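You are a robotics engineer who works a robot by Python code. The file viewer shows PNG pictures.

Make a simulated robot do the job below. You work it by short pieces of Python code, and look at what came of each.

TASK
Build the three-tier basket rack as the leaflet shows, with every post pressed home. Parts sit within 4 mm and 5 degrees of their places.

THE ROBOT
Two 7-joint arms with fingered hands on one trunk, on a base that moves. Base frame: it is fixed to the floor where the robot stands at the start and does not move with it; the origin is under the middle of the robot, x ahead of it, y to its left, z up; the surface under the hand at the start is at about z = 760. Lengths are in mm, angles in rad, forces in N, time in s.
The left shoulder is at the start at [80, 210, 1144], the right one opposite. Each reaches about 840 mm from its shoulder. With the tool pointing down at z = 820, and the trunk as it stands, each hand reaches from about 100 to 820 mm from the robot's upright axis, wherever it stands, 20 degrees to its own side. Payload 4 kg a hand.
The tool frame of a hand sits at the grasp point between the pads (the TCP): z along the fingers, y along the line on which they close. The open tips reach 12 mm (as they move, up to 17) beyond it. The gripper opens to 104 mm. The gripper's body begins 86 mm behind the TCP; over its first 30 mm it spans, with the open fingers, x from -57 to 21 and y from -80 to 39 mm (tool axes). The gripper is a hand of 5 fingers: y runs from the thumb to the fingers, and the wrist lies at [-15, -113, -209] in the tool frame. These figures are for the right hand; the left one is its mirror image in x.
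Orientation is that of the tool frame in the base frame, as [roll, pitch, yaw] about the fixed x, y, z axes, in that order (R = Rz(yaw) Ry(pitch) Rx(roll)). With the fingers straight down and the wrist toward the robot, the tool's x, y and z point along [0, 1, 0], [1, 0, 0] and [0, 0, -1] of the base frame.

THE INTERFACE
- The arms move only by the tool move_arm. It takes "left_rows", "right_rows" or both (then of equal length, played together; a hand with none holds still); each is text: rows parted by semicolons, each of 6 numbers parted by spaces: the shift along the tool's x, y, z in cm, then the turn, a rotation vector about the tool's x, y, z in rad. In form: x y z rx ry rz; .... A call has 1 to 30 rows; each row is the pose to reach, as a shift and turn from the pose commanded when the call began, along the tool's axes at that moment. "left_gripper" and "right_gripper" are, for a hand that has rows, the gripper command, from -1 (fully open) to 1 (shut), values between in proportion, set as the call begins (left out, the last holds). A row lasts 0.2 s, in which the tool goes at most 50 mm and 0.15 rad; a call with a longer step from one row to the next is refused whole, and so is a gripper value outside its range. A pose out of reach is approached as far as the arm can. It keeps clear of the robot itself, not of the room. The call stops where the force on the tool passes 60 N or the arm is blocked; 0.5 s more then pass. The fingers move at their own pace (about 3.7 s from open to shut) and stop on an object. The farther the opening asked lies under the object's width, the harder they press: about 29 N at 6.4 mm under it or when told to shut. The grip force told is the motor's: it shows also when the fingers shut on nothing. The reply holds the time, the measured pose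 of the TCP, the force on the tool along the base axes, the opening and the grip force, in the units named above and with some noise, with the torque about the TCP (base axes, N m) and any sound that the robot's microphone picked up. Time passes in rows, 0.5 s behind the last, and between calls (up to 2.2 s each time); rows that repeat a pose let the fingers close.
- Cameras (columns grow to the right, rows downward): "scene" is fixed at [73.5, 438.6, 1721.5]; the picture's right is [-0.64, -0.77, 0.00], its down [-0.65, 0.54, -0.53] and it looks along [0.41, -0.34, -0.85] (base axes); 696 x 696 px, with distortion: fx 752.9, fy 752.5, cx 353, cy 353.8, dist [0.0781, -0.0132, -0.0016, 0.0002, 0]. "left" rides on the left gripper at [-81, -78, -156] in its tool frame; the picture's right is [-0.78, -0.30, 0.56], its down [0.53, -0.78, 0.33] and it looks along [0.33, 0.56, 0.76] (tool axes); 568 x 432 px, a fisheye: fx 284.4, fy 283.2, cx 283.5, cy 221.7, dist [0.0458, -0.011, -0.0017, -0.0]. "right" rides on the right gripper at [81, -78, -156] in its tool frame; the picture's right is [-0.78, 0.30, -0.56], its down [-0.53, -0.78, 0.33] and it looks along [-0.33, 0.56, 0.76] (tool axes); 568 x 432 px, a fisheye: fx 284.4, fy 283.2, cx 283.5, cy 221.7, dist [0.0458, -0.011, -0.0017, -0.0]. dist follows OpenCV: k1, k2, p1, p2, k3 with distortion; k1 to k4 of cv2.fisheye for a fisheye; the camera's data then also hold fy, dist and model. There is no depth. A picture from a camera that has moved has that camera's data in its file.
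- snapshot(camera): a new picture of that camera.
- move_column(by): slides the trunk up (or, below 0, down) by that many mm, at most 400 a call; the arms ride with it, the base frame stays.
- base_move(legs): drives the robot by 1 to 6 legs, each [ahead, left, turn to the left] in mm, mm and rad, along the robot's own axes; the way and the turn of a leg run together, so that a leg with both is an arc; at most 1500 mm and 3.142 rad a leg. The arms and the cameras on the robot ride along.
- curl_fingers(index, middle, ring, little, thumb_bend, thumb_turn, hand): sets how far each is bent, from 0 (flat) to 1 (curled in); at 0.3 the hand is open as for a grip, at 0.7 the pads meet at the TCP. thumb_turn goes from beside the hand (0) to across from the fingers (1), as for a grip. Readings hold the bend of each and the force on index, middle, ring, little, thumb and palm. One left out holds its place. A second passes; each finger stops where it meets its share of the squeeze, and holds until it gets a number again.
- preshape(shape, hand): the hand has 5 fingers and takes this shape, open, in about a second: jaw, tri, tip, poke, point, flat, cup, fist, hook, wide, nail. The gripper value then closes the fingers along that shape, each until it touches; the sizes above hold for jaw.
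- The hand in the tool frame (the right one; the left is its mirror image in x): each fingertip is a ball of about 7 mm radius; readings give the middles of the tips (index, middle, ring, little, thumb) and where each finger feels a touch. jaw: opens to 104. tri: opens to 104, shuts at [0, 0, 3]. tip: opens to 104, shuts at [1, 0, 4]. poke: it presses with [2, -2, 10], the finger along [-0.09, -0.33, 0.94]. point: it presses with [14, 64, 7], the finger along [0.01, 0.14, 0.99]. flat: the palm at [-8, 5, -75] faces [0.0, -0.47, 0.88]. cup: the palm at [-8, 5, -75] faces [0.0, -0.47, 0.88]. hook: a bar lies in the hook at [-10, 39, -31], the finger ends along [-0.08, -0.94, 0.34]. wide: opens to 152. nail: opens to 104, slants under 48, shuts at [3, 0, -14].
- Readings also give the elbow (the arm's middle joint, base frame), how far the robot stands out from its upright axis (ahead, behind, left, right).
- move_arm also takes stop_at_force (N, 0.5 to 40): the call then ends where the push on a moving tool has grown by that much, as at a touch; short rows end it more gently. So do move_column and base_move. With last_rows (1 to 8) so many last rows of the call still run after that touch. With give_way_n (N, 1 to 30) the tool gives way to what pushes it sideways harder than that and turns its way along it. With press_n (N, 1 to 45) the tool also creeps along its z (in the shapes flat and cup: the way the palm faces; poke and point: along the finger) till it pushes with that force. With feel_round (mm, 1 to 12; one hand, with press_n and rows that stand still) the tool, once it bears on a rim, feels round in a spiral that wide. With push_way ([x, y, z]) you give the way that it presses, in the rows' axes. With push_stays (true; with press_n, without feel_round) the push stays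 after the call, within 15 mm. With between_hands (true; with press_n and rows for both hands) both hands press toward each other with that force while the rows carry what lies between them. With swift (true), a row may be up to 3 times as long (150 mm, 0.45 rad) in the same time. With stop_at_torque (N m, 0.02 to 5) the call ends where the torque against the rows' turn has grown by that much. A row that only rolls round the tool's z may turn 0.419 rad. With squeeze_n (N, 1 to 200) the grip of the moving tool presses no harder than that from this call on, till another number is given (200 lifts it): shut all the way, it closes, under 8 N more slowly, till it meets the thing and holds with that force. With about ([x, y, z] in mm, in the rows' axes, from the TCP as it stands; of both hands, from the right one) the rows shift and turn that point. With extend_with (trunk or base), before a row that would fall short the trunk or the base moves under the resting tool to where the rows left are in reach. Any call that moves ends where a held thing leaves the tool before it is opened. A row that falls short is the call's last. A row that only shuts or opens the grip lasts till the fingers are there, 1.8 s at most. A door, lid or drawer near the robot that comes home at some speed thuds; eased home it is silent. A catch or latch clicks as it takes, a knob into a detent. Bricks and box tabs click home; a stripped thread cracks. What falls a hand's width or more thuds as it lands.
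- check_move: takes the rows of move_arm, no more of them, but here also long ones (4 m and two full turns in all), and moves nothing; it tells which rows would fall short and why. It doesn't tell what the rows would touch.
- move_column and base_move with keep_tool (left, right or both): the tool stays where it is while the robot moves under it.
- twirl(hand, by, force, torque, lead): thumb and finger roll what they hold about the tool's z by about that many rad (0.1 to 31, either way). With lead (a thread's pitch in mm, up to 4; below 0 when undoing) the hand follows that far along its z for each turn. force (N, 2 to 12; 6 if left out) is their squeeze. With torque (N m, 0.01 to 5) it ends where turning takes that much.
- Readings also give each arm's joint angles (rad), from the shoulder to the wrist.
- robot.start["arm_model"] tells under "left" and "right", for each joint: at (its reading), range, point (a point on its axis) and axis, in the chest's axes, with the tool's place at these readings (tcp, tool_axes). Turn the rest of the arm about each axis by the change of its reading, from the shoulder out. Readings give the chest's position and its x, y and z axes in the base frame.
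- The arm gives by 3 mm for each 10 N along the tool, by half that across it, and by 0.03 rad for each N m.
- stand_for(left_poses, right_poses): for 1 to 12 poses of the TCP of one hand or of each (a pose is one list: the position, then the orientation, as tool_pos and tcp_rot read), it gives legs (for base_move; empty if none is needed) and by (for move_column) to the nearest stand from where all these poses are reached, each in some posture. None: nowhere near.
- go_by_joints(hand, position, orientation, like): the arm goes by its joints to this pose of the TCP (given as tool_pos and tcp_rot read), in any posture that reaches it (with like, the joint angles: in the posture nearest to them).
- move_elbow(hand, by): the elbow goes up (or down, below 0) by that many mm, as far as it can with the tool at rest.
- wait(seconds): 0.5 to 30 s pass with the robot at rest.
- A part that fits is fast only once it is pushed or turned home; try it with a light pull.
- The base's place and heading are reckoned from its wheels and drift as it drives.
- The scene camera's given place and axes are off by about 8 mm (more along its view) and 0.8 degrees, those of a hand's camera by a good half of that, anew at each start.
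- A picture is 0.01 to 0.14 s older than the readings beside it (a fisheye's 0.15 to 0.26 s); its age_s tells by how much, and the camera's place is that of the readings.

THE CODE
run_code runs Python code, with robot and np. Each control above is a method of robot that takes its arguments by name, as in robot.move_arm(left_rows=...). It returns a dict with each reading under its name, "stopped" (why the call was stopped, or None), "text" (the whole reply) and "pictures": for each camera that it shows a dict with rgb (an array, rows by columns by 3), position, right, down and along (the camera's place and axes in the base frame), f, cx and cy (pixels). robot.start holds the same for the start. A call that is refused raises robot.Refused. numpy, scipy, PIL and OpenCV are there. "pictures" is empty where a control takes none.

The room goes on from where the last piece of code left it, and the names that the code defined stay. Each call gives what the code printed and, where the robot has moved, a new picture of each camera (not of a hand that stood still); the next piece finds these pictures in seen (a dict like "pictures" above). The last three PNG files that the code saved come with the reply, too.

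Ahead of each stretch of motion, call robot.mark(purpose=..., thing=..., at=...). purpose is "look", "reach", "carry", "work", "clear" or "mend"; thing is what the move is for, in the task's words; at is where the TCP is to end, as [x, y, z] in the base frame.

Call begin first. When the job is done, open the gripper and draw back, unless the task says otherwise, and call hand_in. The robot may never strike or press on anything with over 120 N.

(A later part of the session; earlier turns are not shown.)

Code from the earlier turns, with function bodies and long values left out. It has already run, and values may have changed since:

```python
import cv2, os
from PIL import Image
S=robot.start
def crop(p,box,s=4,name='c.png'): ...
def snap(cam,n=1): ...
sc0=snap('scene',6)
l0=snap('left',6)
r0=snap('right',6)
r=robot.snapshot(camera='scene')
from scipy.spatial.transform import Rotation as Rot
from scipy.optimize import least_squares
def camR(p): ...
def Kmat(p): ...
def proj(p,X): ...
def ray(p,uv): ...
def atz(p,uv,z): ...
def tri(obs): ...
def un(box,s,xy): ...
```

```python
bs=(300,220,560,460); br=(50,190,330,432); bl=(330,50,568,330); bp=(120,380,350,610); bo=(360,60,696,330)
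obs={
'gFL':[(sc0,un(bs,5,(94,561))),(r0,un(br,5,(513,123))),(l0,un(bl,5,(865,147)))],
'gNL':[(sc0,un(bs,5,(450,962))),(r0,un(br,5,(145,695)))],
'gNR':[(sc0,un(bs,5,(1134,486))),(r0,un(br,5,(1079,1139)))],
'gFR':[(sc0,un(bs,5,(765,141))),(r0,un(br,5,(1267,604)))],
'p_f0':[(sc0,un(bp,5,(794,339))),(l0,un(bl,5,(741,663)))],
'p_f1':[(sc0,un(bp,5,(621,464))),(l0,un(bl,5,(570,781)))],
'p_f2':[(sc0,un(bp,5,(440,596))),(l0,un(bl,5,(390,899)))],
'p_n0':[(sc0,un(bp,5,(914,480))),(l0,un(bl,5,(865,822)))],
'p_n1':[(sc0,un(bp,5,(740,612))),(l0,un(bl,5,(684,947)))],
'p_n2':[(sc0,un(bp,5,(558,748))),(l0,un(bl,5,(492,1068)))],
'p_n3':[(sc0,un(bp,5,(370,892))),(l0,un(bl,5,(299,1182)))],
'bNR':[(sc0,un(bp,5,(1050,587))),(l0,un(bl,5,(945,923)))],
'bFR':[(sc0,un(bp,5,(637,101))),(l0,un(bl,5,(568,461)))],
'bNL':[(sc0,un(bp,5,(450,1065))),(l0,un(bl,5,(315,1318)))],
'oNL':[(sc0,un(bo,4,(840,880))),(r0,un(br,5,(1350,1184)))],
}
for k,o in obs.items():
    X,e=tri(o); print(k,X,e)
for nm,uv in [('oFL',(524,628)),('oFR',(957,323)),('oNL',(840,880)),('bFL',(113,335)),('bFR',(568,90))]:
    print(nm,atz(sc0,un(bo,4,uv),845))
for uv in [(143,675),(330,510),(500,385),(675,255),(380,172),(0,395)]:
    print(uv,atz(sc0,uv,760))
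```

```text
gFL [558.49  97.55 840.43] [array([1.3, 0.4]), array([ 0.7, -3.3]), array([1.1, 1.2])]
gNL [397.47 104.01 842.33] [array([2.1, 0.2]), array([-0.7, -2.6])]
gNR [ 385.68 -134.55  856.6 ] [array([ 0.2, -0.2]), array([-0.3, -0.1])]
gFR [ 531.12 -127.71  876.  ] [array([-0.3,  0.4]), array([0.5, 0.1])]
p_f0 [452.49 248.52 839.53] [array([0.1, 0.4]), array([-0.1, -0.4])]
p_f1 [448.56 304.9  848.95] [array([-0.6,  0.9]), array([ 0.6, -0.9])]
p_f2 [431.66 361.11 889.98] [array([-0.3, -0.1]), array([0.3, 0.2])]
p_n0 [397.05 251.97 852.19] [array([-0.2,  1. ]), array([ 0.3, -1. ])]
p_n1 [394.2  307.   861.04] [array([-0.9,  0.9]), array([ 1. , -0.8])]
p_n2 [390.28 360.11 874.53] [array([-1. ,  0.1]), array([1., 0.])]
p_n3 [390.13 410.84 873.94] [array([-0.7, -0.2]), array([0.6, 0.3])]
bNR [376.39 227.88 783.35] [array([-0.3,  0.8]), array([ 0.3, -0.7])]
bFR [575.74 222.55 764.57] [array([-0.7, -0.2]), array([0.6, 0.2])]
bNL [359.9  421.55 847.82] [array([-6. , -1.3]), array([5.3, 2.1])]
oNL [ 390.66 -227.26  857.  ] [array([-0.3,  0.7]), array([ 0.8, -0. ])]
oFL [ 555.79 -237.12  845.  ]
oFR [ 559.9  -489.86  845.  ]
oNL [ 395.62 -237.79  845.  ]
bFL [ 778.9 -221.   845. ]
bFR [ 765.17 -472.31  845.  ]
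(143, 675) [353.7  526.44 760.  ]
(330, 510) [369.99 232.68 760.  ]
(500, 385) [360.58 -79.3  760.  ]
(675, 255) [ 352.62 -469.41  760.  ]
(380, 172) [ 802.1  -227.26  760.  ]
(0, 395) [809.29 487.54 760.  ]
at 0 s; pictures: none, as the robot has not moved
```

```python
from scipy.ndimage import map_coordinates, gaussian_filter1d
def gray(p,w=(1/3,1/3,1/3)):
    return p['rgb'].astype(float)@np.array(w)
def samp(g,uv): return map_coordinates(g,[uv[:,1],uv[:,0]],order=3,mode='nearest',prefilter=True)
def ringfit(p,uv,z,r0=6.8,span=3.0,w=(1/3,1/3,1/3),sign=1,it=4,fixr=False,angs=None):
    """inner edge of a horizontal ring; returns uv of centre, radius, rms, share of inliers"""
    g=gray(p,w); c=atz(p,uv,z); r=r0
    A=np.linspace(0,2*np.pi,48,endpoint=False) if angs is None else angs
    for k in range(it):
        sp=span if k<2 else span*0.7
        rs=np.arange(r-sp,r+sp,0.1)
        P=c+np.stack([np.outer(np.cos(A),rs),np.outer(np.sin(A),rs),np.zeros((len(A),len(rs)))],-1)
        v=samp(g,proj(p,P.reshape(-1,3))).reshape(len(A),-1)
        d=sign*gaussian_filter1d(v,3,axis=1,order=1,mode='nearest')
        j=d.argmax(1); st=d.max(1)
        ok=(j>1)&(j<len(rs)-2)&(st>0.3*np.median(st))
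        if ok.sum()<8: return None
        Q=P[np.arange(len(A)),j][ok,:2]
        f=lambda x:np.r_[np.hypot(Q[:,0]-x[0],Q[:,1]-x[1])-x[2],(x[2]-r0)*(30 if fixr else 0.3)]
        s=least_squares(f,[c[0],c[1],r],loss='soft_l1',f_scale=0.3)
        c=np.array([s.x[0],s.x[1],z]); r=s.x[2]
    e=f(s.x)[:-1]
    return proj(p,c)[0],r,np.sqrt(np.mean(e**2)),ok.mean()
sc0['cam']='scene'; l0['cam']='left'; r0['cam']='right'
obs['p_f3']=[(l0,un(bl,5,(210,1011)))]
obs['oFL']=[(sc0,un(bo,4,(524,628)))]; obs['oFR']=[(sc0,un(bo,4,(957,323)))]
obs['uFL']=[(sc0,un(bo,4,(113,335)))]; obs['uFR']=[(sc0,un(bo,4,(568,90)))]
for k,o in obs.items():
    if k[0]=='b': continue
    for p,uv in o:
        f=ringfit(p,uv,848)
        print(k,p['cam'],uv,None if f is None else (f[0]-uv,round(f[1],2),round(f[2],2),round(f[3],2)))
for i in range(3):
    q=robot.snapshot(camera='left')['pictures']['left']; print(q['position'],q['along'].round(4).tolist())
```

```text
gFL scene [318.4 331.8] (array([-0.09,  0.31]), np.float64(6.1), np.float64(0.19), np.float64(1.0))
gFL right [152.2 214.2] (array([-0.04,  0.34]), np.float64(5.93), np.float64(0.42), np.float64(1.0))
gFL left [502.6  79. ] (array([-0.33,  0.08]), np.float64(5.99), np.float64(0.56), np.float64(1.0))
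gNL scene [389.6 412. ] (array([-0.23,  0.34]), np.float64(6.12), np.float64(0.11), np.float64(1.0))
gNL right [ 78.6 328.6] (array([-0.34, -0.02]), np.float64(6.77), np.float64(0.09), np.float64(1.0))
gNR scene [526.4 316.8] (array([-0.06,  0.03]), np.float64(6.12), np.float64(0.31), np.float64(1.0))
gNR right [265.4 417.4] (array([0.27, 0.57]), np.float64(5.84), np.float64(0.37), np.float64(1.0))
gFR scene [452.6 247.8] (array([-0.35, -0.06]), np.float64(5.85), np.float64(0.16), np.float64(0.6))
gFR right [303.  310.4] (array([0.15, 0.78]), np.float64(4.38), np.float64(0.66), np.float64(1.0))
p_f0 scene [278.4 447.4] (array([0.11, 0.19]), np.float64(6.4), np.float64(0.37), np.float64(1.0))
p_f0 left [477.8 182.2] (array([0.02, 0.43]), np.float64(6.32), np.float64(0.23), np.float64(1.0))
p_f1 scene [243.8 472.4] (array([0.06, 0.05]), np.float64(6.55), np.float64(0.17), np.float64(0.56))
p_f1 left [443.6 205.8] (array([-0.16,  0.09]), np.float64(6.66), np.float64(0.45), np.float64(1.0))
p_f2 scene [207.6 498.8] (array([-0.04,  0.59]), np.float64(6.47), np.float64(0.32), np.float64(1.0))
p_f2 left [407.6 229.4] (array([-0.32,  0.04]), np.float64(6.65), np.float64(0.44), np.float64(1.0))
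p_n0 scene [302.4 475.6] (array([-0.16,  0.45]), np.float64(6.46), np.float64(0.42), np.float64(1.0))
p_n0 left [502.6 214. ] (array([-0.13,  0.28]), np.float64(6.34), np.float64(0.11), np.float64(1.0))
p_n1 scene [267.6 502. ] (array([-0.17,  0.49]), np.float64(6.35), np.float64(0.18), np.float64(1.0))
p_n1 left [466.4 239. ] (array([0.09, 0.48]), np.float64(6.52), np.float64(0.35), np.float64(1.0))
p_n2 scene [231.2 529.2] (array([0.23, 0.7 ]), np.float64(6.26), np.float64(0.26), np.float64(1.0))
p_n2 left [428.  263.2] (array([-0.05,  0.53]), np.float64(6.7), np.float64(0.48), np.float64(1.0))
p_n3 scene [193.6 558. ] (array([-0.23,  0.81]), np.float64(6.4), np.float64(0.31), np.float64(0.77))
p_n3 left [389.4 286. ] (array([0.32, 0.25]), np.float64(6.44), np.float64(0.23), np.float64(1.0))
oNL scene [569.62 279.62] (array([-0.33,  0.25]), np.float64(6.39), np.float64(0.4), np.float64(1.0))
oNL right [319.6 426.4] (array([-0.36,  0.33]), np.float64(5.71), np.float64(0.25), np.float64(1.0))
p_f3 left [371.6 251.8] (array([ 0.04, -0.01]), np.float64(6.46), np.float64(0.4), np.float64(1.0))
oFL scene [490.62 216.62] (array([0.02, 0.6 ]), np.float64(6.15), np.float64(0.37), np.float64(1.0))
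oFR scene [598.88 140.38] (array([0.38, 0.96]), np.float64(5.28), np.float64(0.75), np.float64(1.0))
uFL scene [387.88 143.38] (array([0.12, 0.26]), np.float64(5.88), np.float64(0.31), np.float64(1.0))
uFR scene [501.62  82.12] (array([ 0.37, -0.64]), np.float64(8.0), np.float64(0.7), np.float64(1.0))
[ 315.1  364.4 1194.7] [0.5543, 0.3332, -0.7627]
[ 315.1  364.4 1194.7] [0.5543, 0.3332, -0.7627]
[ 315.1  364.4 1194.7] [0.5543, 0.3332, -0.7627]
at 0 s; pictures: none, as the robot has not moved
```

```python
OB=[]  # (pic, name, uv, sigma)
for k,o in obs.items():
    if k=='bNL': continue
    for p,uv in o:
        if k[0]=='b': OB.append((p,k,uv,0.6)); continue
        f=ringfit(p,uv,848)
        if f[2]<0.6: OB.append((p,k,f[0],0.3 if f[3]>0.9 else 0.5))
        else: OB.append((p,k,uv+[0,0.3],0.7))
CORN={'NL':(-1,1),'FL':(1,1),'FR':(1,-1),'NR':(-1,-1)}
def corner(b,c,W,L):
    sx,sy=CORN[c]; cs,sn=np.cos(b[2]),np.sin(b[2]); a=sx*W/2; d=sy*L/2
    return np.array([b[0]+cs*a-sn*d,b[1]+sn*a+cs*d])
PAR={'scene':np.zeros(6),'left':np.zeros(6),'right':np.zeros(6),'WL':np.array([160.,250.]),'zb':np.array([845.]),'zp':np.array([850.]),
 'g':np.array([475,-25,0.]),'o':np.array([476,-362,0.]),'u':np.array([692,-342,-0.05]),
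 'bNR':np.array([376,228,780.]),'bFR':np.array([570,224,780.])}
for i in range(4):
    PAR['p_n%d'%i]=np.array([398,250+55*i,0.])[:2]; PAR['p_f%d'%i]=np.array([450,250+55*i,0.])[:2]
def fixcam(p,x):
    q=dict(p); R=camR(p); R2=R@Rot.from_rotvec(x[3:6]).as_matrix()
    q['position']=p['position']+R@x[:3]; q['right'],q['down'],q['along']=R2.T
    return q
def point(P,n):
    if n.startswith('p_'): return np.r_[P[n],P['zp']]
    if n in P: return P[n]
    return np.r_[corner(P[n[:-2]],n[-2:],*P['WL']),P['zb']]
EXTRA=[]
def ba(verbose=True):
    global PAR
    pics=[]
    for p,*_ in OB:
        if not any(p is q for q in pics): pics.append(p)
    keys=list(PAR); x0=np.concatenate([PAR[k] for k in keys]+[np.zeros(6*len(pics))])
    def unpack(x):
        P={};i=0
        for k in keys: n=len(PAR[k]); P[k]=x[i:i+n]; i+=n
        return P,x[i:].reshape(-1,6)
    groups=[[o for o in OB if o[0] is p] for p in pics]
    def res(x):
        P,N=unpack(x); r=[]
        for p,n,g in zip(pics,N,groups):
            q=fixcam(p,P[p['cam']]+(n if p['cam']!='scene' else 0))
            uv=proj(q,[point(P,o[1]) for o in g])
            r.append(((uv-np.array([o[2] for o in g]))/np.array([o[3] for o in g])[:,None]).ravel())
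        r.append((N/np.r_[[.3]*3,[.0012]*3]).ravel())
        r.append(P['scene']/np.r_[5,5,8,[.009]*3])
        for c in('left','right'): r.append(P[c]/np.r_[3,3,4,[.005]*3])
        r.append([(P['bNR'][2]-P['bFR'][2])/0.3])
        for f in EXTRA: r.append(np.atleast_1d(f(P)))
        return np.concatenate(r)
    s=least_squares(res,x0,x_scale='jac',loss='soft_l1',f_scale=2)
    P,N=unpack(s.x); sd,_=unpack(np.sqrt(np.diag(np.linalg.pinv(s.jac.T@s.jac,rcond=1e-15,hermitian=True))))
    PAR={k:P[k].copy() for k in keys}
    e=res(s.x)[:2*len(OB)]
    print('rms',np.sqrt(np.mean(e**2)).round(2))
    flat=[o for g in groups for o in g]
    for o,ee in zip(flat,e.reshape(-1,2)):
        if np.hypot(*ee)>3: print('  out',o[0]['cam'],o[1],ee*o[3])
    if verbose:
        for k in keys:
            m=np.r_[1,1,1,1e3,1e3,1e3] if len(P[k])==6 else (np.r_[1,1,1e3] if k[0] in 'gou' else 1)
            print(k,P[k]*m,'+-',sd[k]*m)
def cal(p): return fixcam(p,PAR[p['cam']])
ba()
AM=S['arm_model']
def fk(hand,q):
    m=AM[hand]; R=np.eye(3); t=np.zeros(3); pts=[]
    for a,p,ax,qq in zip(m['at'],m['point'],m['axis'],q):
        p=np.array(p); pts.append(R@p+t)
        Rj=Rot.from_rotvec(np.array(ax)/np.linalg.norm(ax)*(qq-a)).as_matrix()
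        t=R@(p-Rj@p)+t; R=R@Rj
    return R@np.array(m['tcp'])+t,R@np.array(m['tool_axes']).T,np.array(pts)
import inspect
print([m for m in dir(robot) if not m.startswith('_')])
```

```text
rms 0.44
scene [ 3.99 -4.48 -7.76 -8.36 -2.2   5.08] +- [3.86 3.47 7.25 3.14 4.05 3.6 ]
left [ 3.08  0.14  3.04 -1.42  0.85  6.4 ] +- [2.69 2.45 3.27 4.15 4.45 3.99]
right [-1.64 -2.43 -3.31  3.85 -1.75  0.26] +- [2.66 2.59 3.61 4.32 4.23 3.87]
WL [160.45 250.65] +- [1.92 3.04]
zb [840.31] +- [5.77]
zp [849.4] +- [5.96]
g [469.99 -20.96 -42.04] +- [3.44 4.05 3.92]
o [ 470.58 -363.08    4.64] +- [3.96 7.78 5.22]
u [ 686.39 -341.82  -65.07] +- [5.76 7.69 7.4 ]
bNR [374.44 228.4  776.6 ] +- [3.24 3.03 8.27]
bFR [564.47 227.64 776.6 ] +- [5.22 3.15 8.27]
p_n0 [394.42 253.49] +- [3.03 2.66]
p_f0 [444.57 253.07] +- [3.36 2.68]
p_n1 [394.36 307.09] +- [3.03 2.7 ]
p_f1 [445.15 306.55] +- [3.37 2.73]
p_n2 [394.61 360.51] +- [3.04 2.92]
p_f2 [445.14 360.64] +- [3.38 2.94]
p_n3 [394.69 413.69] +- [3.08 3.29]
p_f3 [445.22 413.65] +- [3.44 3.33]
['Refused', 'start']
at 0 s; pictures: none, as the robot has not moved
```

```python
def Rd(psi,tilt=0):
    a=np.radians(psi); R=np.array([[-np.sin(a),np.cos(a),0],[np.cos(a),np.sin(a),0],[0,0,-1.]]).T
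    return R@Rot.from_rotvec([np.radians(tilt),0,0]).as_matrix()
def rpy(R): return Rot.from_matrix(R).as_euler('xyz')
def meas(r,h): return np.array(r[h+'_tool_pos'],float),Rot.from_euler('xyz',r[h+'_tcp_rot']).as_matrix()
LAST=S
CMD={h:meas(S,h) for h in('left','right')}
def ik(hand,pos,R,zc=1144,q0=None,base=(2.5,1.4)):
    m=AM[hand]; rg=np.array(m['range']); mid=rg.mean(1); hw=(rg[:,1]-rg[:,0])/2
    tgt=np.array(pos,float)-[base[0],base[1],zc]
    def f(q):
        p,RR,_=fk(hand,q)
        return np.r_[(p-tgt),300*Rot.from_matrix(RR@R.T).as_rotvec(),1.0*((q-mid)/hw)**3]
    s=least_squares(f,np.clip(m['at'] if q0 is None else q0,rg[:,0]+.01,rg[:,1]-.01),bounds=(rg[:,0],rg[:,1]))
    return s.x,np.linalg.norm(f(s.x)[:6]),np.min(hw-abs(s.x-mid)),fk(hand,s.x)[2][3]+[base[0],base[1],zc]
for zc in(1144,1250,1330):
  for psi in(0,-45,-90):
    out=[]
    for pos in[(394,253,835),(445,413,835),(395,107,960),(556,101,900),(545,-150,900),(385,-143,900),(385,-143,960)]:
        q,e,mg,el=ik('left',pos,Rd(psi),zc); out.append('%.0f/%.2f/%d'%(e,mg,el[2]))
    print(zc,psi,out)
```

```text
1144 0 ['0/0.35/844', '0/0.43/863', '0/0.31/1171', '0/0.66/1079', '0/0.56/1089', '0/0.38/1153', '0/0.33/1191']
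1144 -45 ['0/0.32/1060', '0/0.42/964', '0/0.40/1087', '0/0.86/1034', '0/0.85/1041', '0/0.72/1068', '0/0.65/1114']
1144 -90 ['0/0.56/1033', '0/0.38/1062', '0/0.65/1079', '0/0.60/1057', '0/0.74/1052', '0/0.84/1036', '0/0.77/1075']
1250 0 ['0/0.58/963', '0/0.69/953', '0/0.31/950', '0/0.71/1044', '0/0.66/1091', '0/0.42/1149', '0/0.41/1220']
1250 -45 ['0/0.41/949', '0/0.51/994', '0/0.45/1106', '0/0.93/1054', '0/0.99/1072', '0/0.75/1033', '0/0.74/1126']
1250 -90 ['0/0.55/1077', '0/0.45/1107', '0/0.76/1122', '0/0.70/1104', '0/0.60/1104', '0/0.92/1059', '0/0.88/1107']
1330 0 ['0/0.82/1044', '0/0.92/1031', '0/0.50/1036', '0/0.93/1044', '0/0.74/1099', '0/0.42/1104', '0/0.45/1051']
1330 -45 ['0/0.63/1030', '0/0.62/1059', '0/0.53/1030', '0/1.00/1084', '0/0.84/1112', '0/0.90/1041', '0/0.76/1079']
1330 -90 ['0/0.58/1106', '0/0.46/1150', '0/0.79/1144', '0/0.75/1146', '0/0.32/1161', '0/0.97/1089', '0/0.93/1125']
at 0 s; pictures: none, as the robot has not moved
```

```python
from scipy.spatial.transform import Slerp
def gv(w): return float(np.clip(1-2*w/104,-1,1))
def path(start,wps,rad=40,vmax=40,wmax=0.13,n=None):
    """smooth poses through waypoints [(pos,R)], corners rounded, eased at both ends"""
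    P=[np.array(start[0],float)]+[np.array(w[0],float) for w in wps]; Rs=[start[1]]+[w[1] for w in wps]
    seg=[max(np.linalg.norm(P[i+1]-P[i])/vmax,np.linalg.norm(Rot.from_matrix(Rs[i].T@Rs[i+1]).as_rotvec())/wmax,1e-4) for i in range(len(P)-1)]
    T=np.r_[0,np.cumsum(seg)]; sl=Slerp(T,Rot.from_matrix(Rs)); P=np.array(P)
    lin=lambda t:np.array([np.interp(t,T,P[:,k]) for k in range(3)])
    def pos(t):
        for i in range(1,len(P)-1):
            d=min(rad/vmax,seg[i-1]/2,seg[i]/2)
            if abs(t-T[i])<d:
                u=(t-T[i]+d)/(2*d); return (1-u)**2*lin(T[i]-d)+2*u*(1-u)*P[i]+u*u*lin(T[i]+d)
        return lin(t)
    if n is None: n=max(2,int(np.ceil(T[-1]+1.2)))
    w=np.ones(n); w[0]=0.5; w[-1]=0.4
    if n>3: w[-2]=0.9
    ts=np.clip(np.cumsum(w)/w.sum()*T[-1],0,T[-1])
    return [(pos(t),sl(t).as_matrix()) for t in ts]
def rows(h,poses):
    p0,R0=CMD[h]
    return '; '.join(' '.join('%.4f'%v for v in np.r_[R0.T@(p-p0)/10,Rot.from_matrix(R0.T@R).as_rotvec()]) for p,R in poses)
def show(r,hs=('left','right'),full=False):
    print('t',r['time'],'stopped',r['stopped'])
    known=set(S.keys())
    for k in r:
        if k not in known: print('  ',k,':',r[k])
    for h in hs:
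        p,R=meas(r,h)
        print(h,p,'err',p-CMD[h][0],'rot err mrad',1e3*Rot.from_matrix(R@CMD[h][1].T).as_rotvec(),'F',r[h+'_force'],'M',r[h+'_moment'],'w',r[h+'_width'],'gf',r[h+'_gripper_force'],r[h+'_finger forces'])
        if full: print('   tips',r[h+'_fingertips'],'bend',r[h+'_bend'],'q',r[h+'_joint angles'],'elbow',r[h+'_elbow'],'chest',r['chest position'])
def mv(left=None,right=None,lg=None,rg=None,check=False,quiet=False,full=False,**kw):
    """left/right: lists of poses"""
    global LAST
    a={}
    if left is not None: a['left_rows']=rows('left',left)
    if right is not None: a['right_rows']=rows('right',right)
    if check:
        c=robot.check_move(**a); print(c['text']); return c
    if lg is not None: a['left_gripper']=lg
    if rg is not None: a['right_gripper']=rg
    r=robot.move_arm(**a,**kw); LAST=r
    hs=[h for h,v in(('left',left),('right',right)) if v is not None]
    for h,v in(('left',left),('right',right)):
        if v is None: continue
        CMD[h]=(np.array(v[-1][0],float),v[-1][1])
    if not quiet or r['stopped']: show(r,hs,full)
    for h in hs:
        if r['stopped'] or 'press_n' in kw or 'give_way_n' in kw: resync(r,h)
    for c,p in r['pictures'].items(): p['cam']=c
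    return r
def resync(r,h,rot=False):
    p,R=meas(r,h); F=R.T@np.array(r[h+'_force'])
    if np.linalg.norm(F)>2: p=p-R@(F*[.15,.15,.3])
    big=np.linalg.norm(Rot.from_matrix(R.T@CMD[h][1]).as_rotvec())>0.03
    CMD[h]=(p,R if (rot or big) else CMD[h][1])
def both(lw,rw,**k):
    n=max(len(path(CMD['left'],lw,**k)),len(path(CMD['right'],rw,**k)))
    return dict(left=path(CMD['left'],lw,n=n,**k),right=path(CMD['right'],rw,n=n,**k))
_snap=snap
def snap(cam,n=4):
    p=_snap(cam,n); p['cam']=cam
    if cam!='scene': p['tcp']=meas(LAST,cam)
    return p
robot.mark(purpose='reach',thing='post',at=[394,253,900])
r=robot.move_column(by=150,keep_tool='both'); LAST=r; show(r,full=True)
r=robot.preshape(shape='tri',hand='left'); LAST=r; print(r['text'])
```

```text
t 2.8 stopped None
left [ 392.7  445.8 1038. ] err [ 0.1  1.9 -1. ] rot err mrad [0. 0. 0.] F [-0.5, -0.2, 0.2] M [-0.01, -0.04, -0.01] w 103.8 gf 0.0 [0.1, 0.1, 0.0, 0.0, 0.1, 0.0]
   tips [[-5.9, 58.5, 2.2], [11.1, 59.0, 3.3], [27.6, 59.7, 0.1], [42.9, 57.1, -19.1], [-0.5, -59.0, 1.1]] bend [0.3, 0.3, 0.3, 0.3, 0.3, 0.97] q [1.415, 0.578, -0.646, 1.881, 0.773, -1.724, -0.389] elbow [89.0, 359.0, 1033.6] chest [3.3, 1.4, 1292.6]
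right [ 493.9   -7.1 1019.5] err [-1.1 -1.1  0.9] rot err mrad [0. 0. 0.] F [-0.2, 0.7, -0.6] M [-0.02, -0.01, 0.01] w 103.5 gf 0.1 [0.0, 0.0, 0.0, 0.0, 0.1, 0.0]
   tips [[5.9, 57.7, 2.7], [-10.4, 58.8, 3.7], [-27.9, 58.9, -0.4], [-43.2, 56.9, -18.6], [-0.1, -59.7, 2.1]] bend [0.3, 0.3, 0.3, 0.3, 0.3, 0.97] q [0.234, 0.883, -1.169, 1.735, 0.286, -1.696, 1.04] elbow [295.8, -281.2, 1095.7] chest [3.3, 1.4, 1292.6]
time: 3.7
left_tool_pos: [392.3, 446.1, 1039.0]
left_tcp_rot: [-3.141, 0.0, 1.572]
left_force: [-0.5, 0.1, 0.4]
left_moment: [-0.04, 0.05, 0.02]
left_width: 102.3
left_gripper_force: 0.0
left_shape: tri
left_bend: [0.31, 0.3, 0.93, 0.93, 0.3, 0.97]
left_finger forces: [0.1, 0.0, 0.1, 0.1, 0.0, 0.0]
left_fingertips: [[-7.4, 57.4, 3.1], [9.4, 59.3, 4.0], [24.6, -7.7, -52.2], [36.5, -9.6, -55.9], [-0.5, -59.0, 1.1]]
left_joint angles: [1.414, 0.579, -0.646, 1.883, 0.775, -1.724, -0.387]
left_elbow: [92.8, 362.4, 1029.0]
right_tool_pos: [493.6, -7.2, 1018.3]
right_tcp_rot: [-3.14, 0.001, 1.571]
right_force: [0.1, -0.9, 0.9]
right_moment: [0.02, 0.01, -0.02]
right_width: 103.5
right_gripper_force: 0.1
right_shape: jaw
right_bend: [0.3, 0.3, 0.3, 0.3, 0.3, 0.97]
right_finger forces: [0.0, 0.0, 0.0, 0.0, 0.1, 0.1]
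right_fingertips: [[5.9, 57.7, 2.7], [-10.4, 58.8, 3.7], [-27.9, 58.9, -0.4], [-43.2, 56.9, -18.6], [-0.1, -59.7, 2.1]]
right_joint angles: [0.232, 0.885, -1.168, 1.735, 0.286, -1.698, 1.038]
right_elbow: [296.0, -278.4, 1100.1]
trunk travel left (down, up): [-669.0, 171.0]
robot x, y, heading: [1.2, -0.2, -0.007]
stands out: [570.0, 270.0, 508.0, 347.0]
chest position: [3.4, 1.5, 1292.5]
chest axes: [[1.0, 0.0, -0.0022], [0.0, 1.0, -0.001], [0.0022, 0.001, 1.0]]
at 4 s; pictures: scene
```

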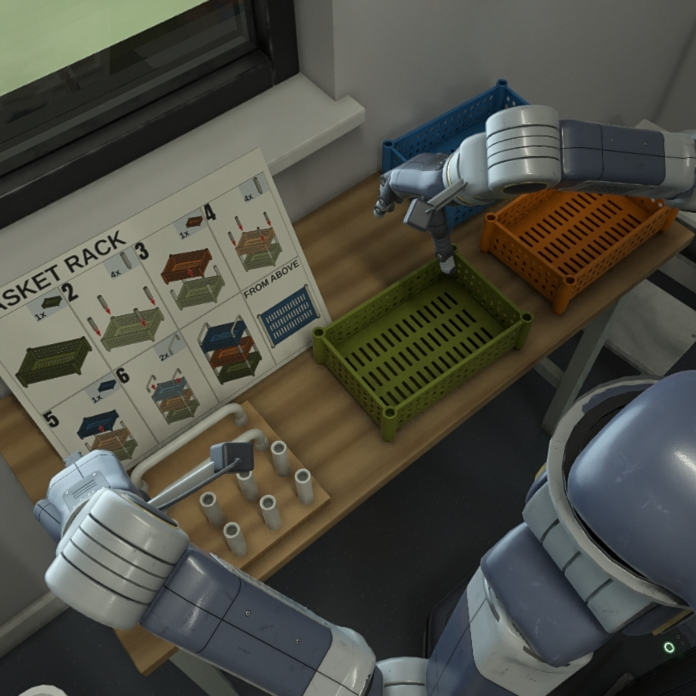

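```python
sc1=snap('scene',6)
CMD['left']=(np.array([392.5,446.0,1038.5]),meas(LAST,'left')[1]); CMD['right']=(np.array([493.8,-7.1,1018.9]),meas(LAST,'right')[1])
robot.mark(purpose='reach',thing='post',at=[445,253,895])
RP=Rd(-45)
m=both([((445,253,895),RP)],[((500,-370,950),Rd(65))])
print(len(m['left']))
mv(**m,check=True)
r=mv(**m,lg=gv(46),full=True)
l1=snap('left'); r1=snap('right'); sc2=snap('scene',6)
```

```text
11
every row is in reach
left fingertips at the last pose, as now bent (base frame): [[479.0, 204.0, 893.0], [492.0, 215.0, 892.0], [457.0, 273.0, 948.0], [463.0, 284.0, 952.0], [402.0, 293.0, 894.0]]
right fingertips at the last pose, as now bent (base frame): [[518.0, -315.0, 947.0], [534.0, -322.0, 946.0], [549.0, -329.0, 951.0], [562.0, -337.0, 970.0], [474.0, -424.0, 948.0]]
t 7.0 stopped None
   left joints allow a turn about the tool's z of : [2.793, -2.269]
   right joints allow a turn about the tool's z of : [2.793, -1.745]
left [446.6 251.8 895.5] err [ 1.6 -1.2  0.5] rot err mrad [-1.7   2.54 -0.4 ] F [-0.7, -0.1, 0.4] M [0.0, 0.0, -0.01] w 44.8 gf 0.1 [0.0, 0.0, 0.0, 0.0, 0.1, 0.1]
   tips [[-9.2, 28.5, 4.0], [7.4, 30.1, 3.9], [24.8, -7.5, -55.2], [36.4, -8.1, -62.2], [-0.3, -30.7, 2.3]] bend [0.52, 0.52, 0.95, 0.96, 0.53, 1.0] q [1.182, 0.312, -0.93, 1.662, 0.792, -1.468, -0.942] elbow [96.3, 288.3, 1005.8] chest [3.4, -0.6, 1294.4]
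right [ 496.2 -369.7  951.3] err [-3.8  0.3  1.3] rot err mrad [ 0.54 -0.25 -3.26] F [-0.3, -0.9, 0.0] M [0.01, 0.0, 0.05] w 103.5 gf 0.0 [0.0, 0.1, 0.0, 0.0, 0.1, 0.1]
   tips [[5.9, 57.7, 2.7], [-10.4, 58.8, 3.7], [-27.9, 58.9, -0.4], [-43.2, 56.9, -18.6], [-0.1, -59.7, 2.1]] bend [0.3, 0.3, 0.3, 0.3, 0.3, 0.97] q [1.155, 0.99, -1.143, 1.147, 1.491, -1.48, -1.302] elbow [165.3, -440.6, 1121.9] chest [3.4, -0.6, 1294.4]
at 7 s; pictures: scene, right, left
```

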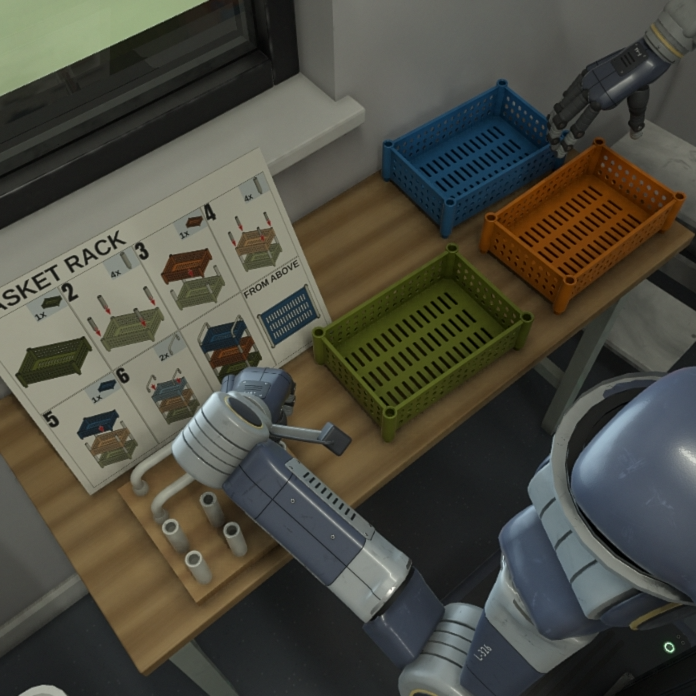

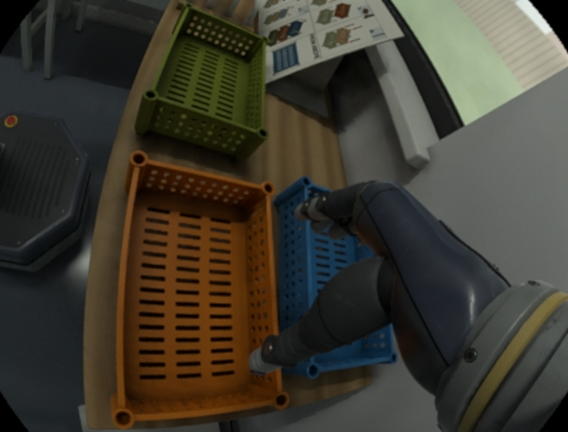

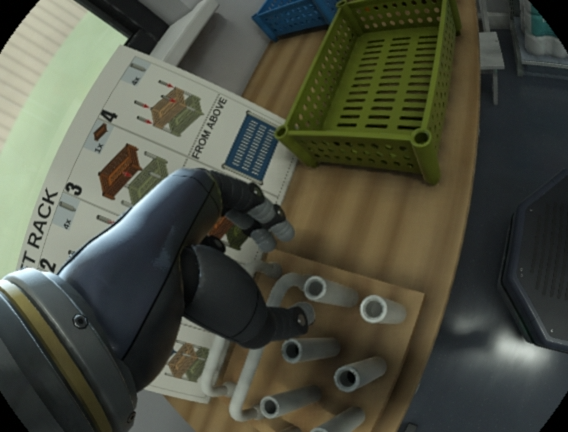

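```python
def detect(p,names,add=True,maxd=8,sig=0.3,guess=None,show_=True):
    q=cal(p); out={}
    for n in names:
        X=point(PAR,n); uv=proj(q,X)[0] if guess is None or n not in guess else np.array(guess[n],float)
        H,W=p['rgb'].shape[:2]
        if not(5<uv[0]<W-5 and 4<uv[1]<H-4): continue
        f=ringfit(q,uv,X[2],r0=6.4)
        if f is None: print(n,'none'); continue
        ok=f[2]<0.55 and f[3]>0.6 and 5.3<f[1]<7.5 and np.linalg.norm(f[0]-uv)<maxd
        if show_: print(n,p['cam'],f[0],'d',f[0]-proj(q,X)[0],'r %.2f rms %.2f in %.2f'%f[1:],'xy',atz(q,f[0],X[2])[:2],'OK' if ok else 'rej')
        if ok:
            out[n]=f[0]
            if add: OB.append((p,n,f[0],sig if f[3]>0.9 else 1.7*sig))
    return out
GN=['g'+c for c in CORN]; ON=['o'+c for c in CORN]; UN=['u'+c for c in CORN]
detect(sc2,['gFR','oFR','oNR','uNL','uFR','p_n3','p_f3'],guess={'oFR':(599,142),'oNR':(679,196),'uNL':(450,201),'uFR':(502,82)})
detect(r1,GN+ON+['uNL','uNR'],guess={'gNR':(151,95),'gFR':(262,133),'gNL':(189,7),'gFL':(265,41),'oNL':(138,158),'oFL':(267,187),'oFR':(282,401),'oNR':(122,418),'uNL':(306,180),'uNR':(313,371)})
detect(l1,['gNL','gFL','p_f0','p_n0','p_f1','p_n1','p_f2'],guess={'gNL':(422,137),'gFL':(281,132),'p_f0':(314,289),'p_n0':(373,309),'p_f1':(291,351),'p_n1':(346,379),'p_f2':(269,407)})
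ba()
```

```text
gFR scene [451.73 247.68] d [-0.09 -0.06] r 6.25 rms 0.45 in 1.00 xy [ 545.05 -149.52] OK
oFR scene [598.8 141.5] d [ 0.05 -0.09] r 5.95 rms 0.44 in 1.00 xy [ 551.47 -488.25] OK
oNR scene [679.03 195.81] d [-0.03 -0.25] r 6.13 rms 0.33 in 1.00 xy [ 391.29 -489.16] OK
uNL scene [449.53 201.93] d [-0.32  0.22] r 5.99 rms 0.22 in 1.00 xy [ 614.46 -210.84] OK
uFR scene [501.8   82.54] d [0.2  0.08] r 5.82 rms 0.39 in 1.00 xy [ 757.92 -472.21] OK
p_n3 scene [193.09 559.  ] d [-0.55  0.26] r 6.59 rms 0.46 in 1.00 xy [394.84 414.35] OK
p_f3 scene [170.17 526.7 ] d [-0.15  0.17] r 6.28 rms 0.15 in 1.00 xy [445.16 413.89] OK
gNL right [188.18   5.06] d [ 2.17 -1.22] r 4.68 rms 0.45 in 1.00 xy [397.96 115.19] rej
gFL right [264.62  38.75] d [ 1.47 -1.3 ] r 5.38 rms 0.27 in 1.00 xy [558.89 108.58] OK
gFR right [262.44 132.42] d [ 2.45 -2.71] r 5.33 rms 0.34 in 1.00 xy [ 549. -143.] OK
gNR right [150.08  94.21] d [ 4.01 -2.19] r 5.41 rms 0.20 in 1.00 xy [ 388.58 -137.36] OK
oNL right [138.18 158.23] d [ 4.55 -3.52] r 6.12 rms 0.28 in 1.00 xy [ 393.76 -232.67] OK
oFL right [267.95 187.84] d [ 2.71 -3.43] r 5.64 rms 0.27 in 1.00 xy [ 554.45 -231.44] OK
oFR right [280.7 399.7] d [ 3.36 -5.52] r 5.97 rms 0.16 in 1.00 xy [ 556.05 -482.59] OK
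oNR right [122.65 417.74] d [ 4.99 -5.66] r 6.27 rms 0.18 in 1.00 xy [ 395.77 -483.49] OK
uNL right [306.13 181.37] d [ 2.12 -3.44] r 5.13 rms 0.29 in 1.00 xy [ 619.12 -204.68] rej
uNR right [312.61 369.89] d [ 2.44 -5.63] r 6.08 rms 0.36 in 1.00 xy [ 602.37 -455.54] OK
gNL left [420.83 137.7 ] d [1.72 0.96] r 6.06 rms 0.20 in 1.00 xy [393.43 108.52] OK
gFL left [280.74 131.63] d [1.37 0.5 ] r 5.91 rms 0.41 in 1.00 xy [552.95 101.69] OK
p_f0 left [314.52 287.15] d [0.85 0.35] r 6.75 rms 0.79 in 1.00 xy [443.74 253.11] rej
p_n0 left [373.49 308.8 ] d [1.75 1.45] r 6.25 rms 0.54 in 1.00 xy [392.85 254.07] OK
p_f1 left [291.76 349.82] d [1.36 0.91] r 6.28 rms 0.51 in 1.00 xy [443.7  306.69] OK
p_n1 left [346.96 378.34] d [1.12 1.2 ] r 5.99 rms 0.26 in 1.00 xy [393.25 307.55] OK
p_f2 left [269.84 406.64] d [1.76 0.73] r 6.01 rms 0.12 in 1.00 xy [443.36 360.27] OK
rms 0.41
scene [ 3.22 -3.3  -5.9  -9.27 -3.59  3.04] +- [2.19 2.26 2.84 1.64 2.05 1.62]
left [ 2.    0.96  1.92 -5.26 -2.66  5.93] +- [1.64 1.42 2.24 3.28 2.5  1.91]
right [-4.34 -4.12 -4.77  3.44 -3.89 -0.69] +- [1.75 1.34 2.26 1.8  2.47 1.73]
WL [159.52 249.44] +- [0.32 0.45]
zb [841.89] +- [2.77]
zp [850.9] +- [3.01]
g [469.08 -16.54 -39.31] +- [0.69 0.69 1.94]
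o [ 470.57 -356.97    7.85] +- [0.86 0.84 1.89]
u [ 684.82 -334.85  -64.51] +- [0.95 0.86 2.61]
bNR [373.4  231.34 778.37] +- [1.67 1.67 6.04]
bFR [562.64 231.14 778.36] +- [3.26 1.65 6.04]
p_n0 [393.23 256.26] +- [1.12 0.84]
p_f0 [443.26 255.96] +- [1.26 0.85]
p_n1 [393.28 309.71] +- [1.15 0.85]
p_f1 [443.86 309.19] +- [1.3  0.85]
p_n2 [393.25 362.86] +- [1.23 0.93]
p_f2 [443.55 363.04] +- [1.33 0.9 ]
p_n3 [393.28 416.17] +- [1.29 1.01]
p_f3 [443.55 416.11] +- [1.4 1. ]
at 7 s; pictures: none, as the robot has not moved
```

```python
def rest(s=0.5,hs=('left','right'),quiet=False):
    global LAST
    r=robot.wait(seconds=s); LAST=r
    if not quiet: show(r,hs)
    return r
r=rest()
c=robot.check_move(left_rows='0 0 0 0 0 0',right_rows='0 0 0 0 0 0'); print(c)
l1b=snap('left'); r1b=snap('right')
detect(l1b,['gNL','gFL','p_f0','p_n0','p_f1','p_n1','p_f2'],add=False)
detect(r1b,ON,add=False)
crop(l1b,(200,170,440,432),5,'a.png')
```

```text
t 7.5 stopped None
   left_mean force : [0.16, -0.06, 0.07]
   right_mean force : [0.28, 0.43, -0.02]
left [446.7 251.9 895.5] err [ 1.7 -1.1  0.5] rot err mrad [-1.7   2.54 -0.4 ] F [0.8, 0.7, -1.1] M [0.0, 0.05, 0.0] w 44.8 gf 0.1 [0.0, 0.1, 0.0, 0.0, 0.0, 0.0]
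right [ 496.2 -369.7  951.2] err [-3.8  0.3  1.2] rot err mrad [ 0.54 -0.25 -3.26] F [-0.8, -0.1, -0.7] M [-0.01, 0.01, -0.01] w 103.5 gf 0.1 [0.0, 0.0, 0.0, 0.1, 0.0, 0.0]
{'stopped': None, 'text': 'every row is in reach\nleft fingertips at the last pose, as now bent (base frame): [[458.0, 224.0, 892.0], [471.0, 235.0, 892.0], [457.0, 273.0, 951.0], [464.0, 282.0, 958.0], [422.0, 273.0, 893.0]]\nright fingertips at the last pose, as now bent (base frame): [[518.0, -315.0, 947.0], [534.0, -322.0, 946.0], [549.0, -329.0, 951.0], [562.0, -337.0, 970.0], [474.0, -424.0, 948.0]]', 'every row is in reach': '', 'left fingertips at the last pose, as now bent (base frame)': [[458.0, 224.0, 892.0], [471.0, 235.0, 892.0], [457.0, 273.0, 951.0], [464.0, 282.0, 958.0], [422.0, 273.0, 893.0]], 'right fingertips at the last pose, as now bent (base frame)': [[518.0, -315.0, 947.0], [534.0, -322.0, 946.0], [549.0, -329.0, 951.0], [562.0, -337.0, 970.0], [474.0, -424.0, 948.0]], 'pictures': {}}
gNL left [420.29 137.39] d [-0.47 -0.36] r 5.97 rms 0.15 in 1.00 xy [394.75 110.88] OK
gFL left [280.8  131.27] d [ 0.2  -0.48] r 6.04 rms 0.66 in 1.00 xy [553.67 104.27] rej
p_f0 left [315.32 287.01] d [ 0.13 -1.07] r 6.30 rms 0.39 in 1.00 xy [443.48 255.13] OK
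p_n0 left [371.84 306.9 ] d [-1.6  -1.97] r 6.93 rms 0.71 in 1.00 xy [394.82 255.31] rej
p_f1 left [292.07 349.26] d [ 0.27 -0.76] r 5.95 rms 0.10 in 1.00 xy [443.87 308.52] OK
p_n1 left [346.94 376.81] d [-0.22 -1.65] r 5.98 rms 0.07 in 1.00 xy [393.9  308.66] OK
p_f2 left [270.05 405.48] d [ 0.37 -1.41] r 6.02 rms 0.12 in 1.00 xy [443.72 361.7 ] OK
oNL right [138.57 159.08] d [0.27 0.74] r 6.16 rms 0.32 in 1.00 xy [ 390.28 -233.71] OK
oFL right [268.15 188.59] d [0.05 0.75] r 5.56 rms 0.34 in 1.00 xy [ 549.38 -232.7 ] OK
oFR right [281.01 400.15] d [0.12 0.42] r 5.98 rms 0.18 in 1.00 xy [ 551.41 -481.56] OK
oNR right [123.55 418.42] d [0.96 0.46] r 6.25 rms 0.16 in 1.00 xy [ 392.6  -482.74] OK
at 8 s; pictures: scene, a.png
```

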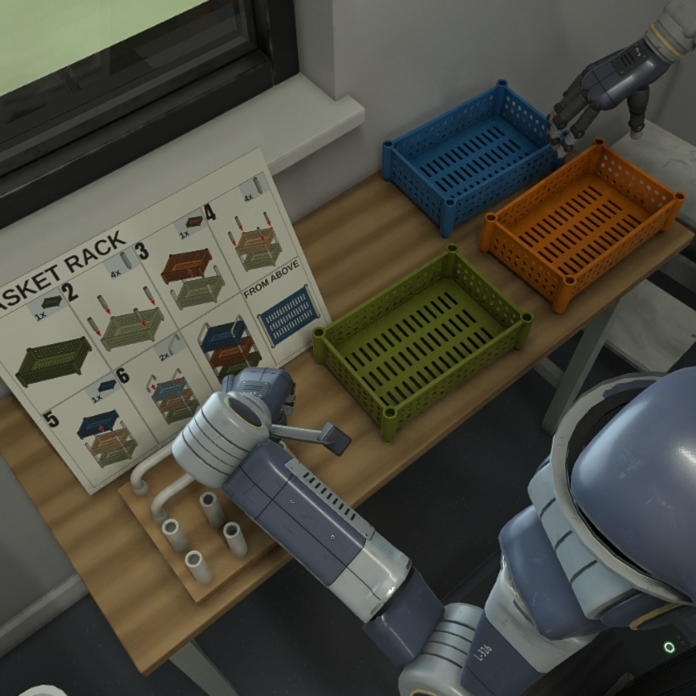

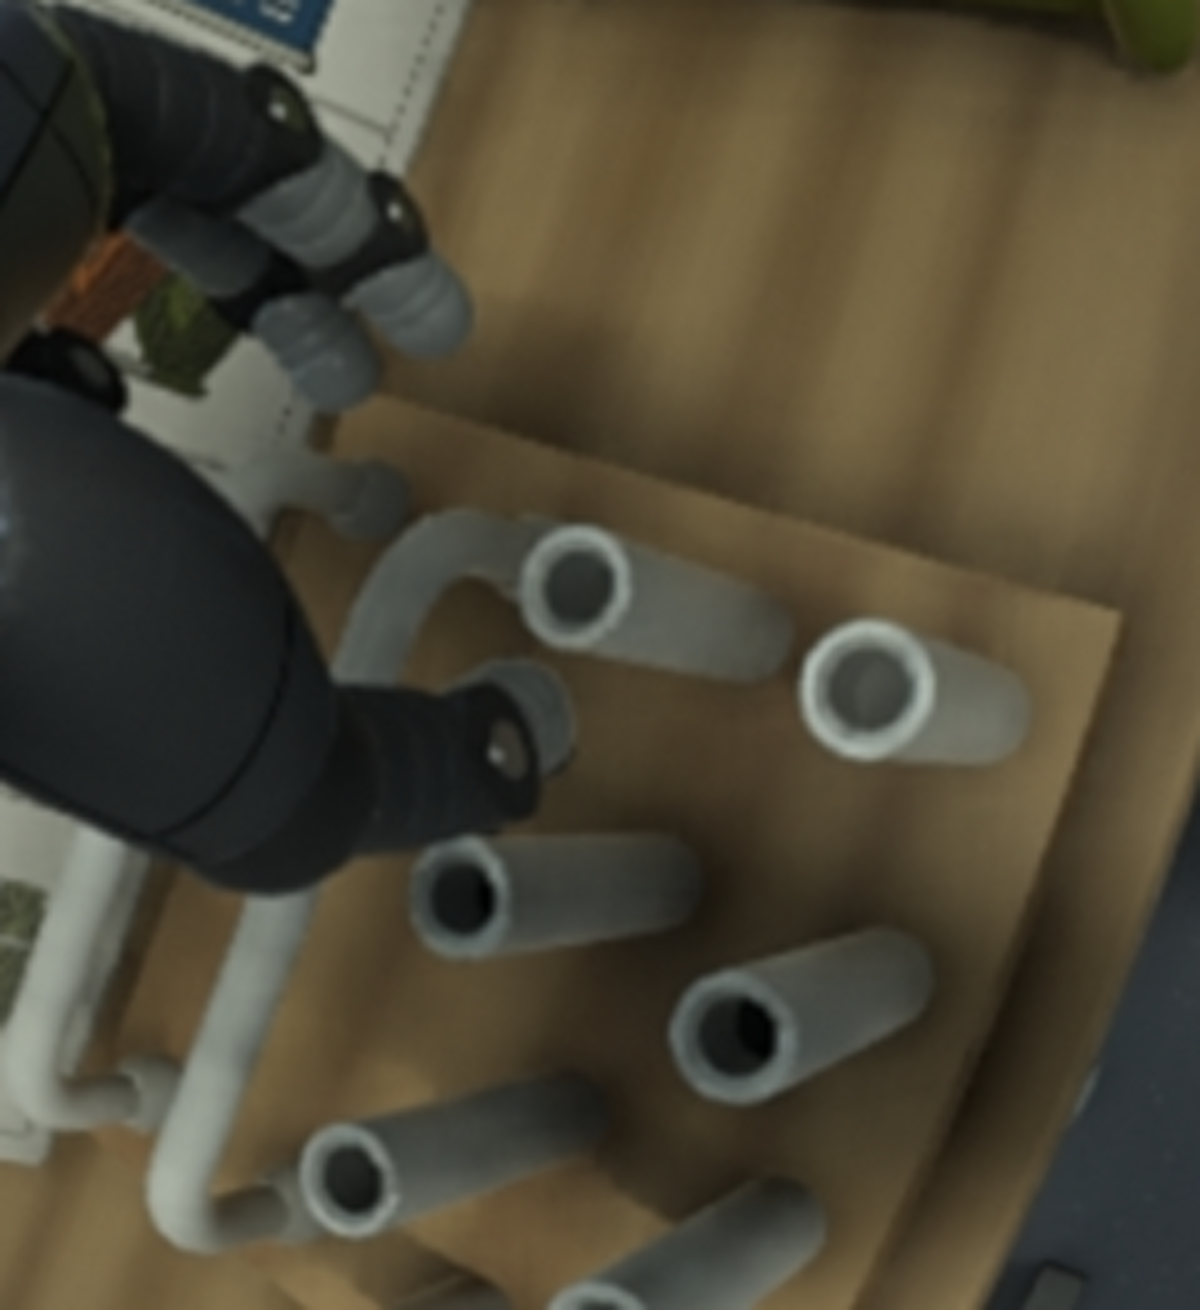

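```python
OB=[o for o in OB if o[0] is not l1 and o[0] is not r1]
detect(l1b,['gNL','p_f0','p_f1','p_n1','p_f2'],show_=False); OB.append((l1b,'gFL',np.array([280.8,131.3]),0.6))
OB.append((l1b,'bNR',un((200,170),5,(1120,610)),0.6))
detect(r1b,GN+ON+['uNL','uNR'],show_=False)
ba()
def circ(c,r,ax=(0,0,1),n=60):
    ax=np.array(ax,float); ax/=np.linalg.norm(ax); a=np.cross(ax,[1,0,0] if abs(ax[0])<.9 else [0,1,0]); a/=np.linalg.norm(a); b=np.cross(ax,a)
    t=np.linspace(0,2*np.pi,n); return np.array(c)+r*(np.outer(np.cos(t),a)+np.outer(np.sin(t),b))
def over(p,box,s,curves,name='a.png',gain=1.0,q=None):
    q=cal(p) if q is None else q; x0,y0,x1,y1=[int(v) for v in box]; x0=max(x0,0); y0=max(y0,0)
    im=(255*np.clip(p['rgb'][y0:y1,x0:x1]/255.*gain,0,1)).astype(np.uint8)
    c=cv2.resize(im,None,fx=s,fy=s,interpolation=cv2.INTER_CUBIC)
    cols=[(255,0,0),(0,255,255),(255,255,0),(255,0,255)]
    for i,C in enumerate(curves):
        uv=(proj(q,C)-[x0,y0]+.5)*s-.5
        for u in uv: cv2.circle(c,(int(round(u[0])),int(round(u[1]))),1,cols[i%4],-1)
    if name: Image.fromarray(c).save(name)
    return c
def tipcurves(p,r=None):
    h=p['cam']; P,R=p['tcp']; q=cal(p); out=[]
    for t in (r or LAST)[h+'_fingertips']:
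        c=P+R@np.array(t); out.append(circ(c,7,c-q['position'],24))
    return out
cs=tipcurves(l1b)
for n in['p_f0','p_n0','p_n1','p_f1']:
    X=point(PAR,n); cs+=[circ(X,9,n=30),circ(X-[0,0,70],9,n=30)]
over(l1b,(240,200,420,400),7,cs)
```

```text
rms 0.43
scene [ 4.64 -3.46 -6.28 -9.31 -4.72  1.57] +- [2.27 2.29 2.88 1.66 2.14 1.66]
left [ 2.67  0.98  1.26 -6.38 -3.59  5.23] +- [1.68 1.48 2.32 3.62 2.98 1.92]
right [-4.24 -3.57 -5.01  5.7  -3.17 -2.32] +- [1.81 1.47 2.34 2.51 3.06 1.8 ]
WL [159.69 249.69] +- [0.34 0.46]
zb [841.49] +- [2.81]
zp [850.22] +- [3.12]
g [469.38 -17.09 -37.98] +- [0.7  0.7  2.02]
o [ 471.48 -357.73   10.13] +- [0.87 0.84 1.97]
u [ 685.87 -335.31  -62.66] +- [0.96 0.87 2.64]
bNR [373.57 230.04 775.71] +- [1.41 1.12 4.67]
bFR [563.81 230.4  775.71] +- [2.72 1.37 4.68]
p_n0 [393.13 255.66] +- [1.23 0.93]
p_f0 [443.15 255.47] +- [1.38 0.9 ]
p_n1 [393.07 309.15] +- [1.25 0.89]
p_f1 [443.49 309.02] +- [1.42 0.89]
p_n2 [392.9  362.48] +- [1.34 0.96]
p_f2 [443.31 362.73] +- [1.45 0.93]
p_n3 [392.83 415.87] +- [1.39 1.03]
p_f3 [443.2  415.91] +- [1.52 1.02]
at 8 s; pictures: a.png
```

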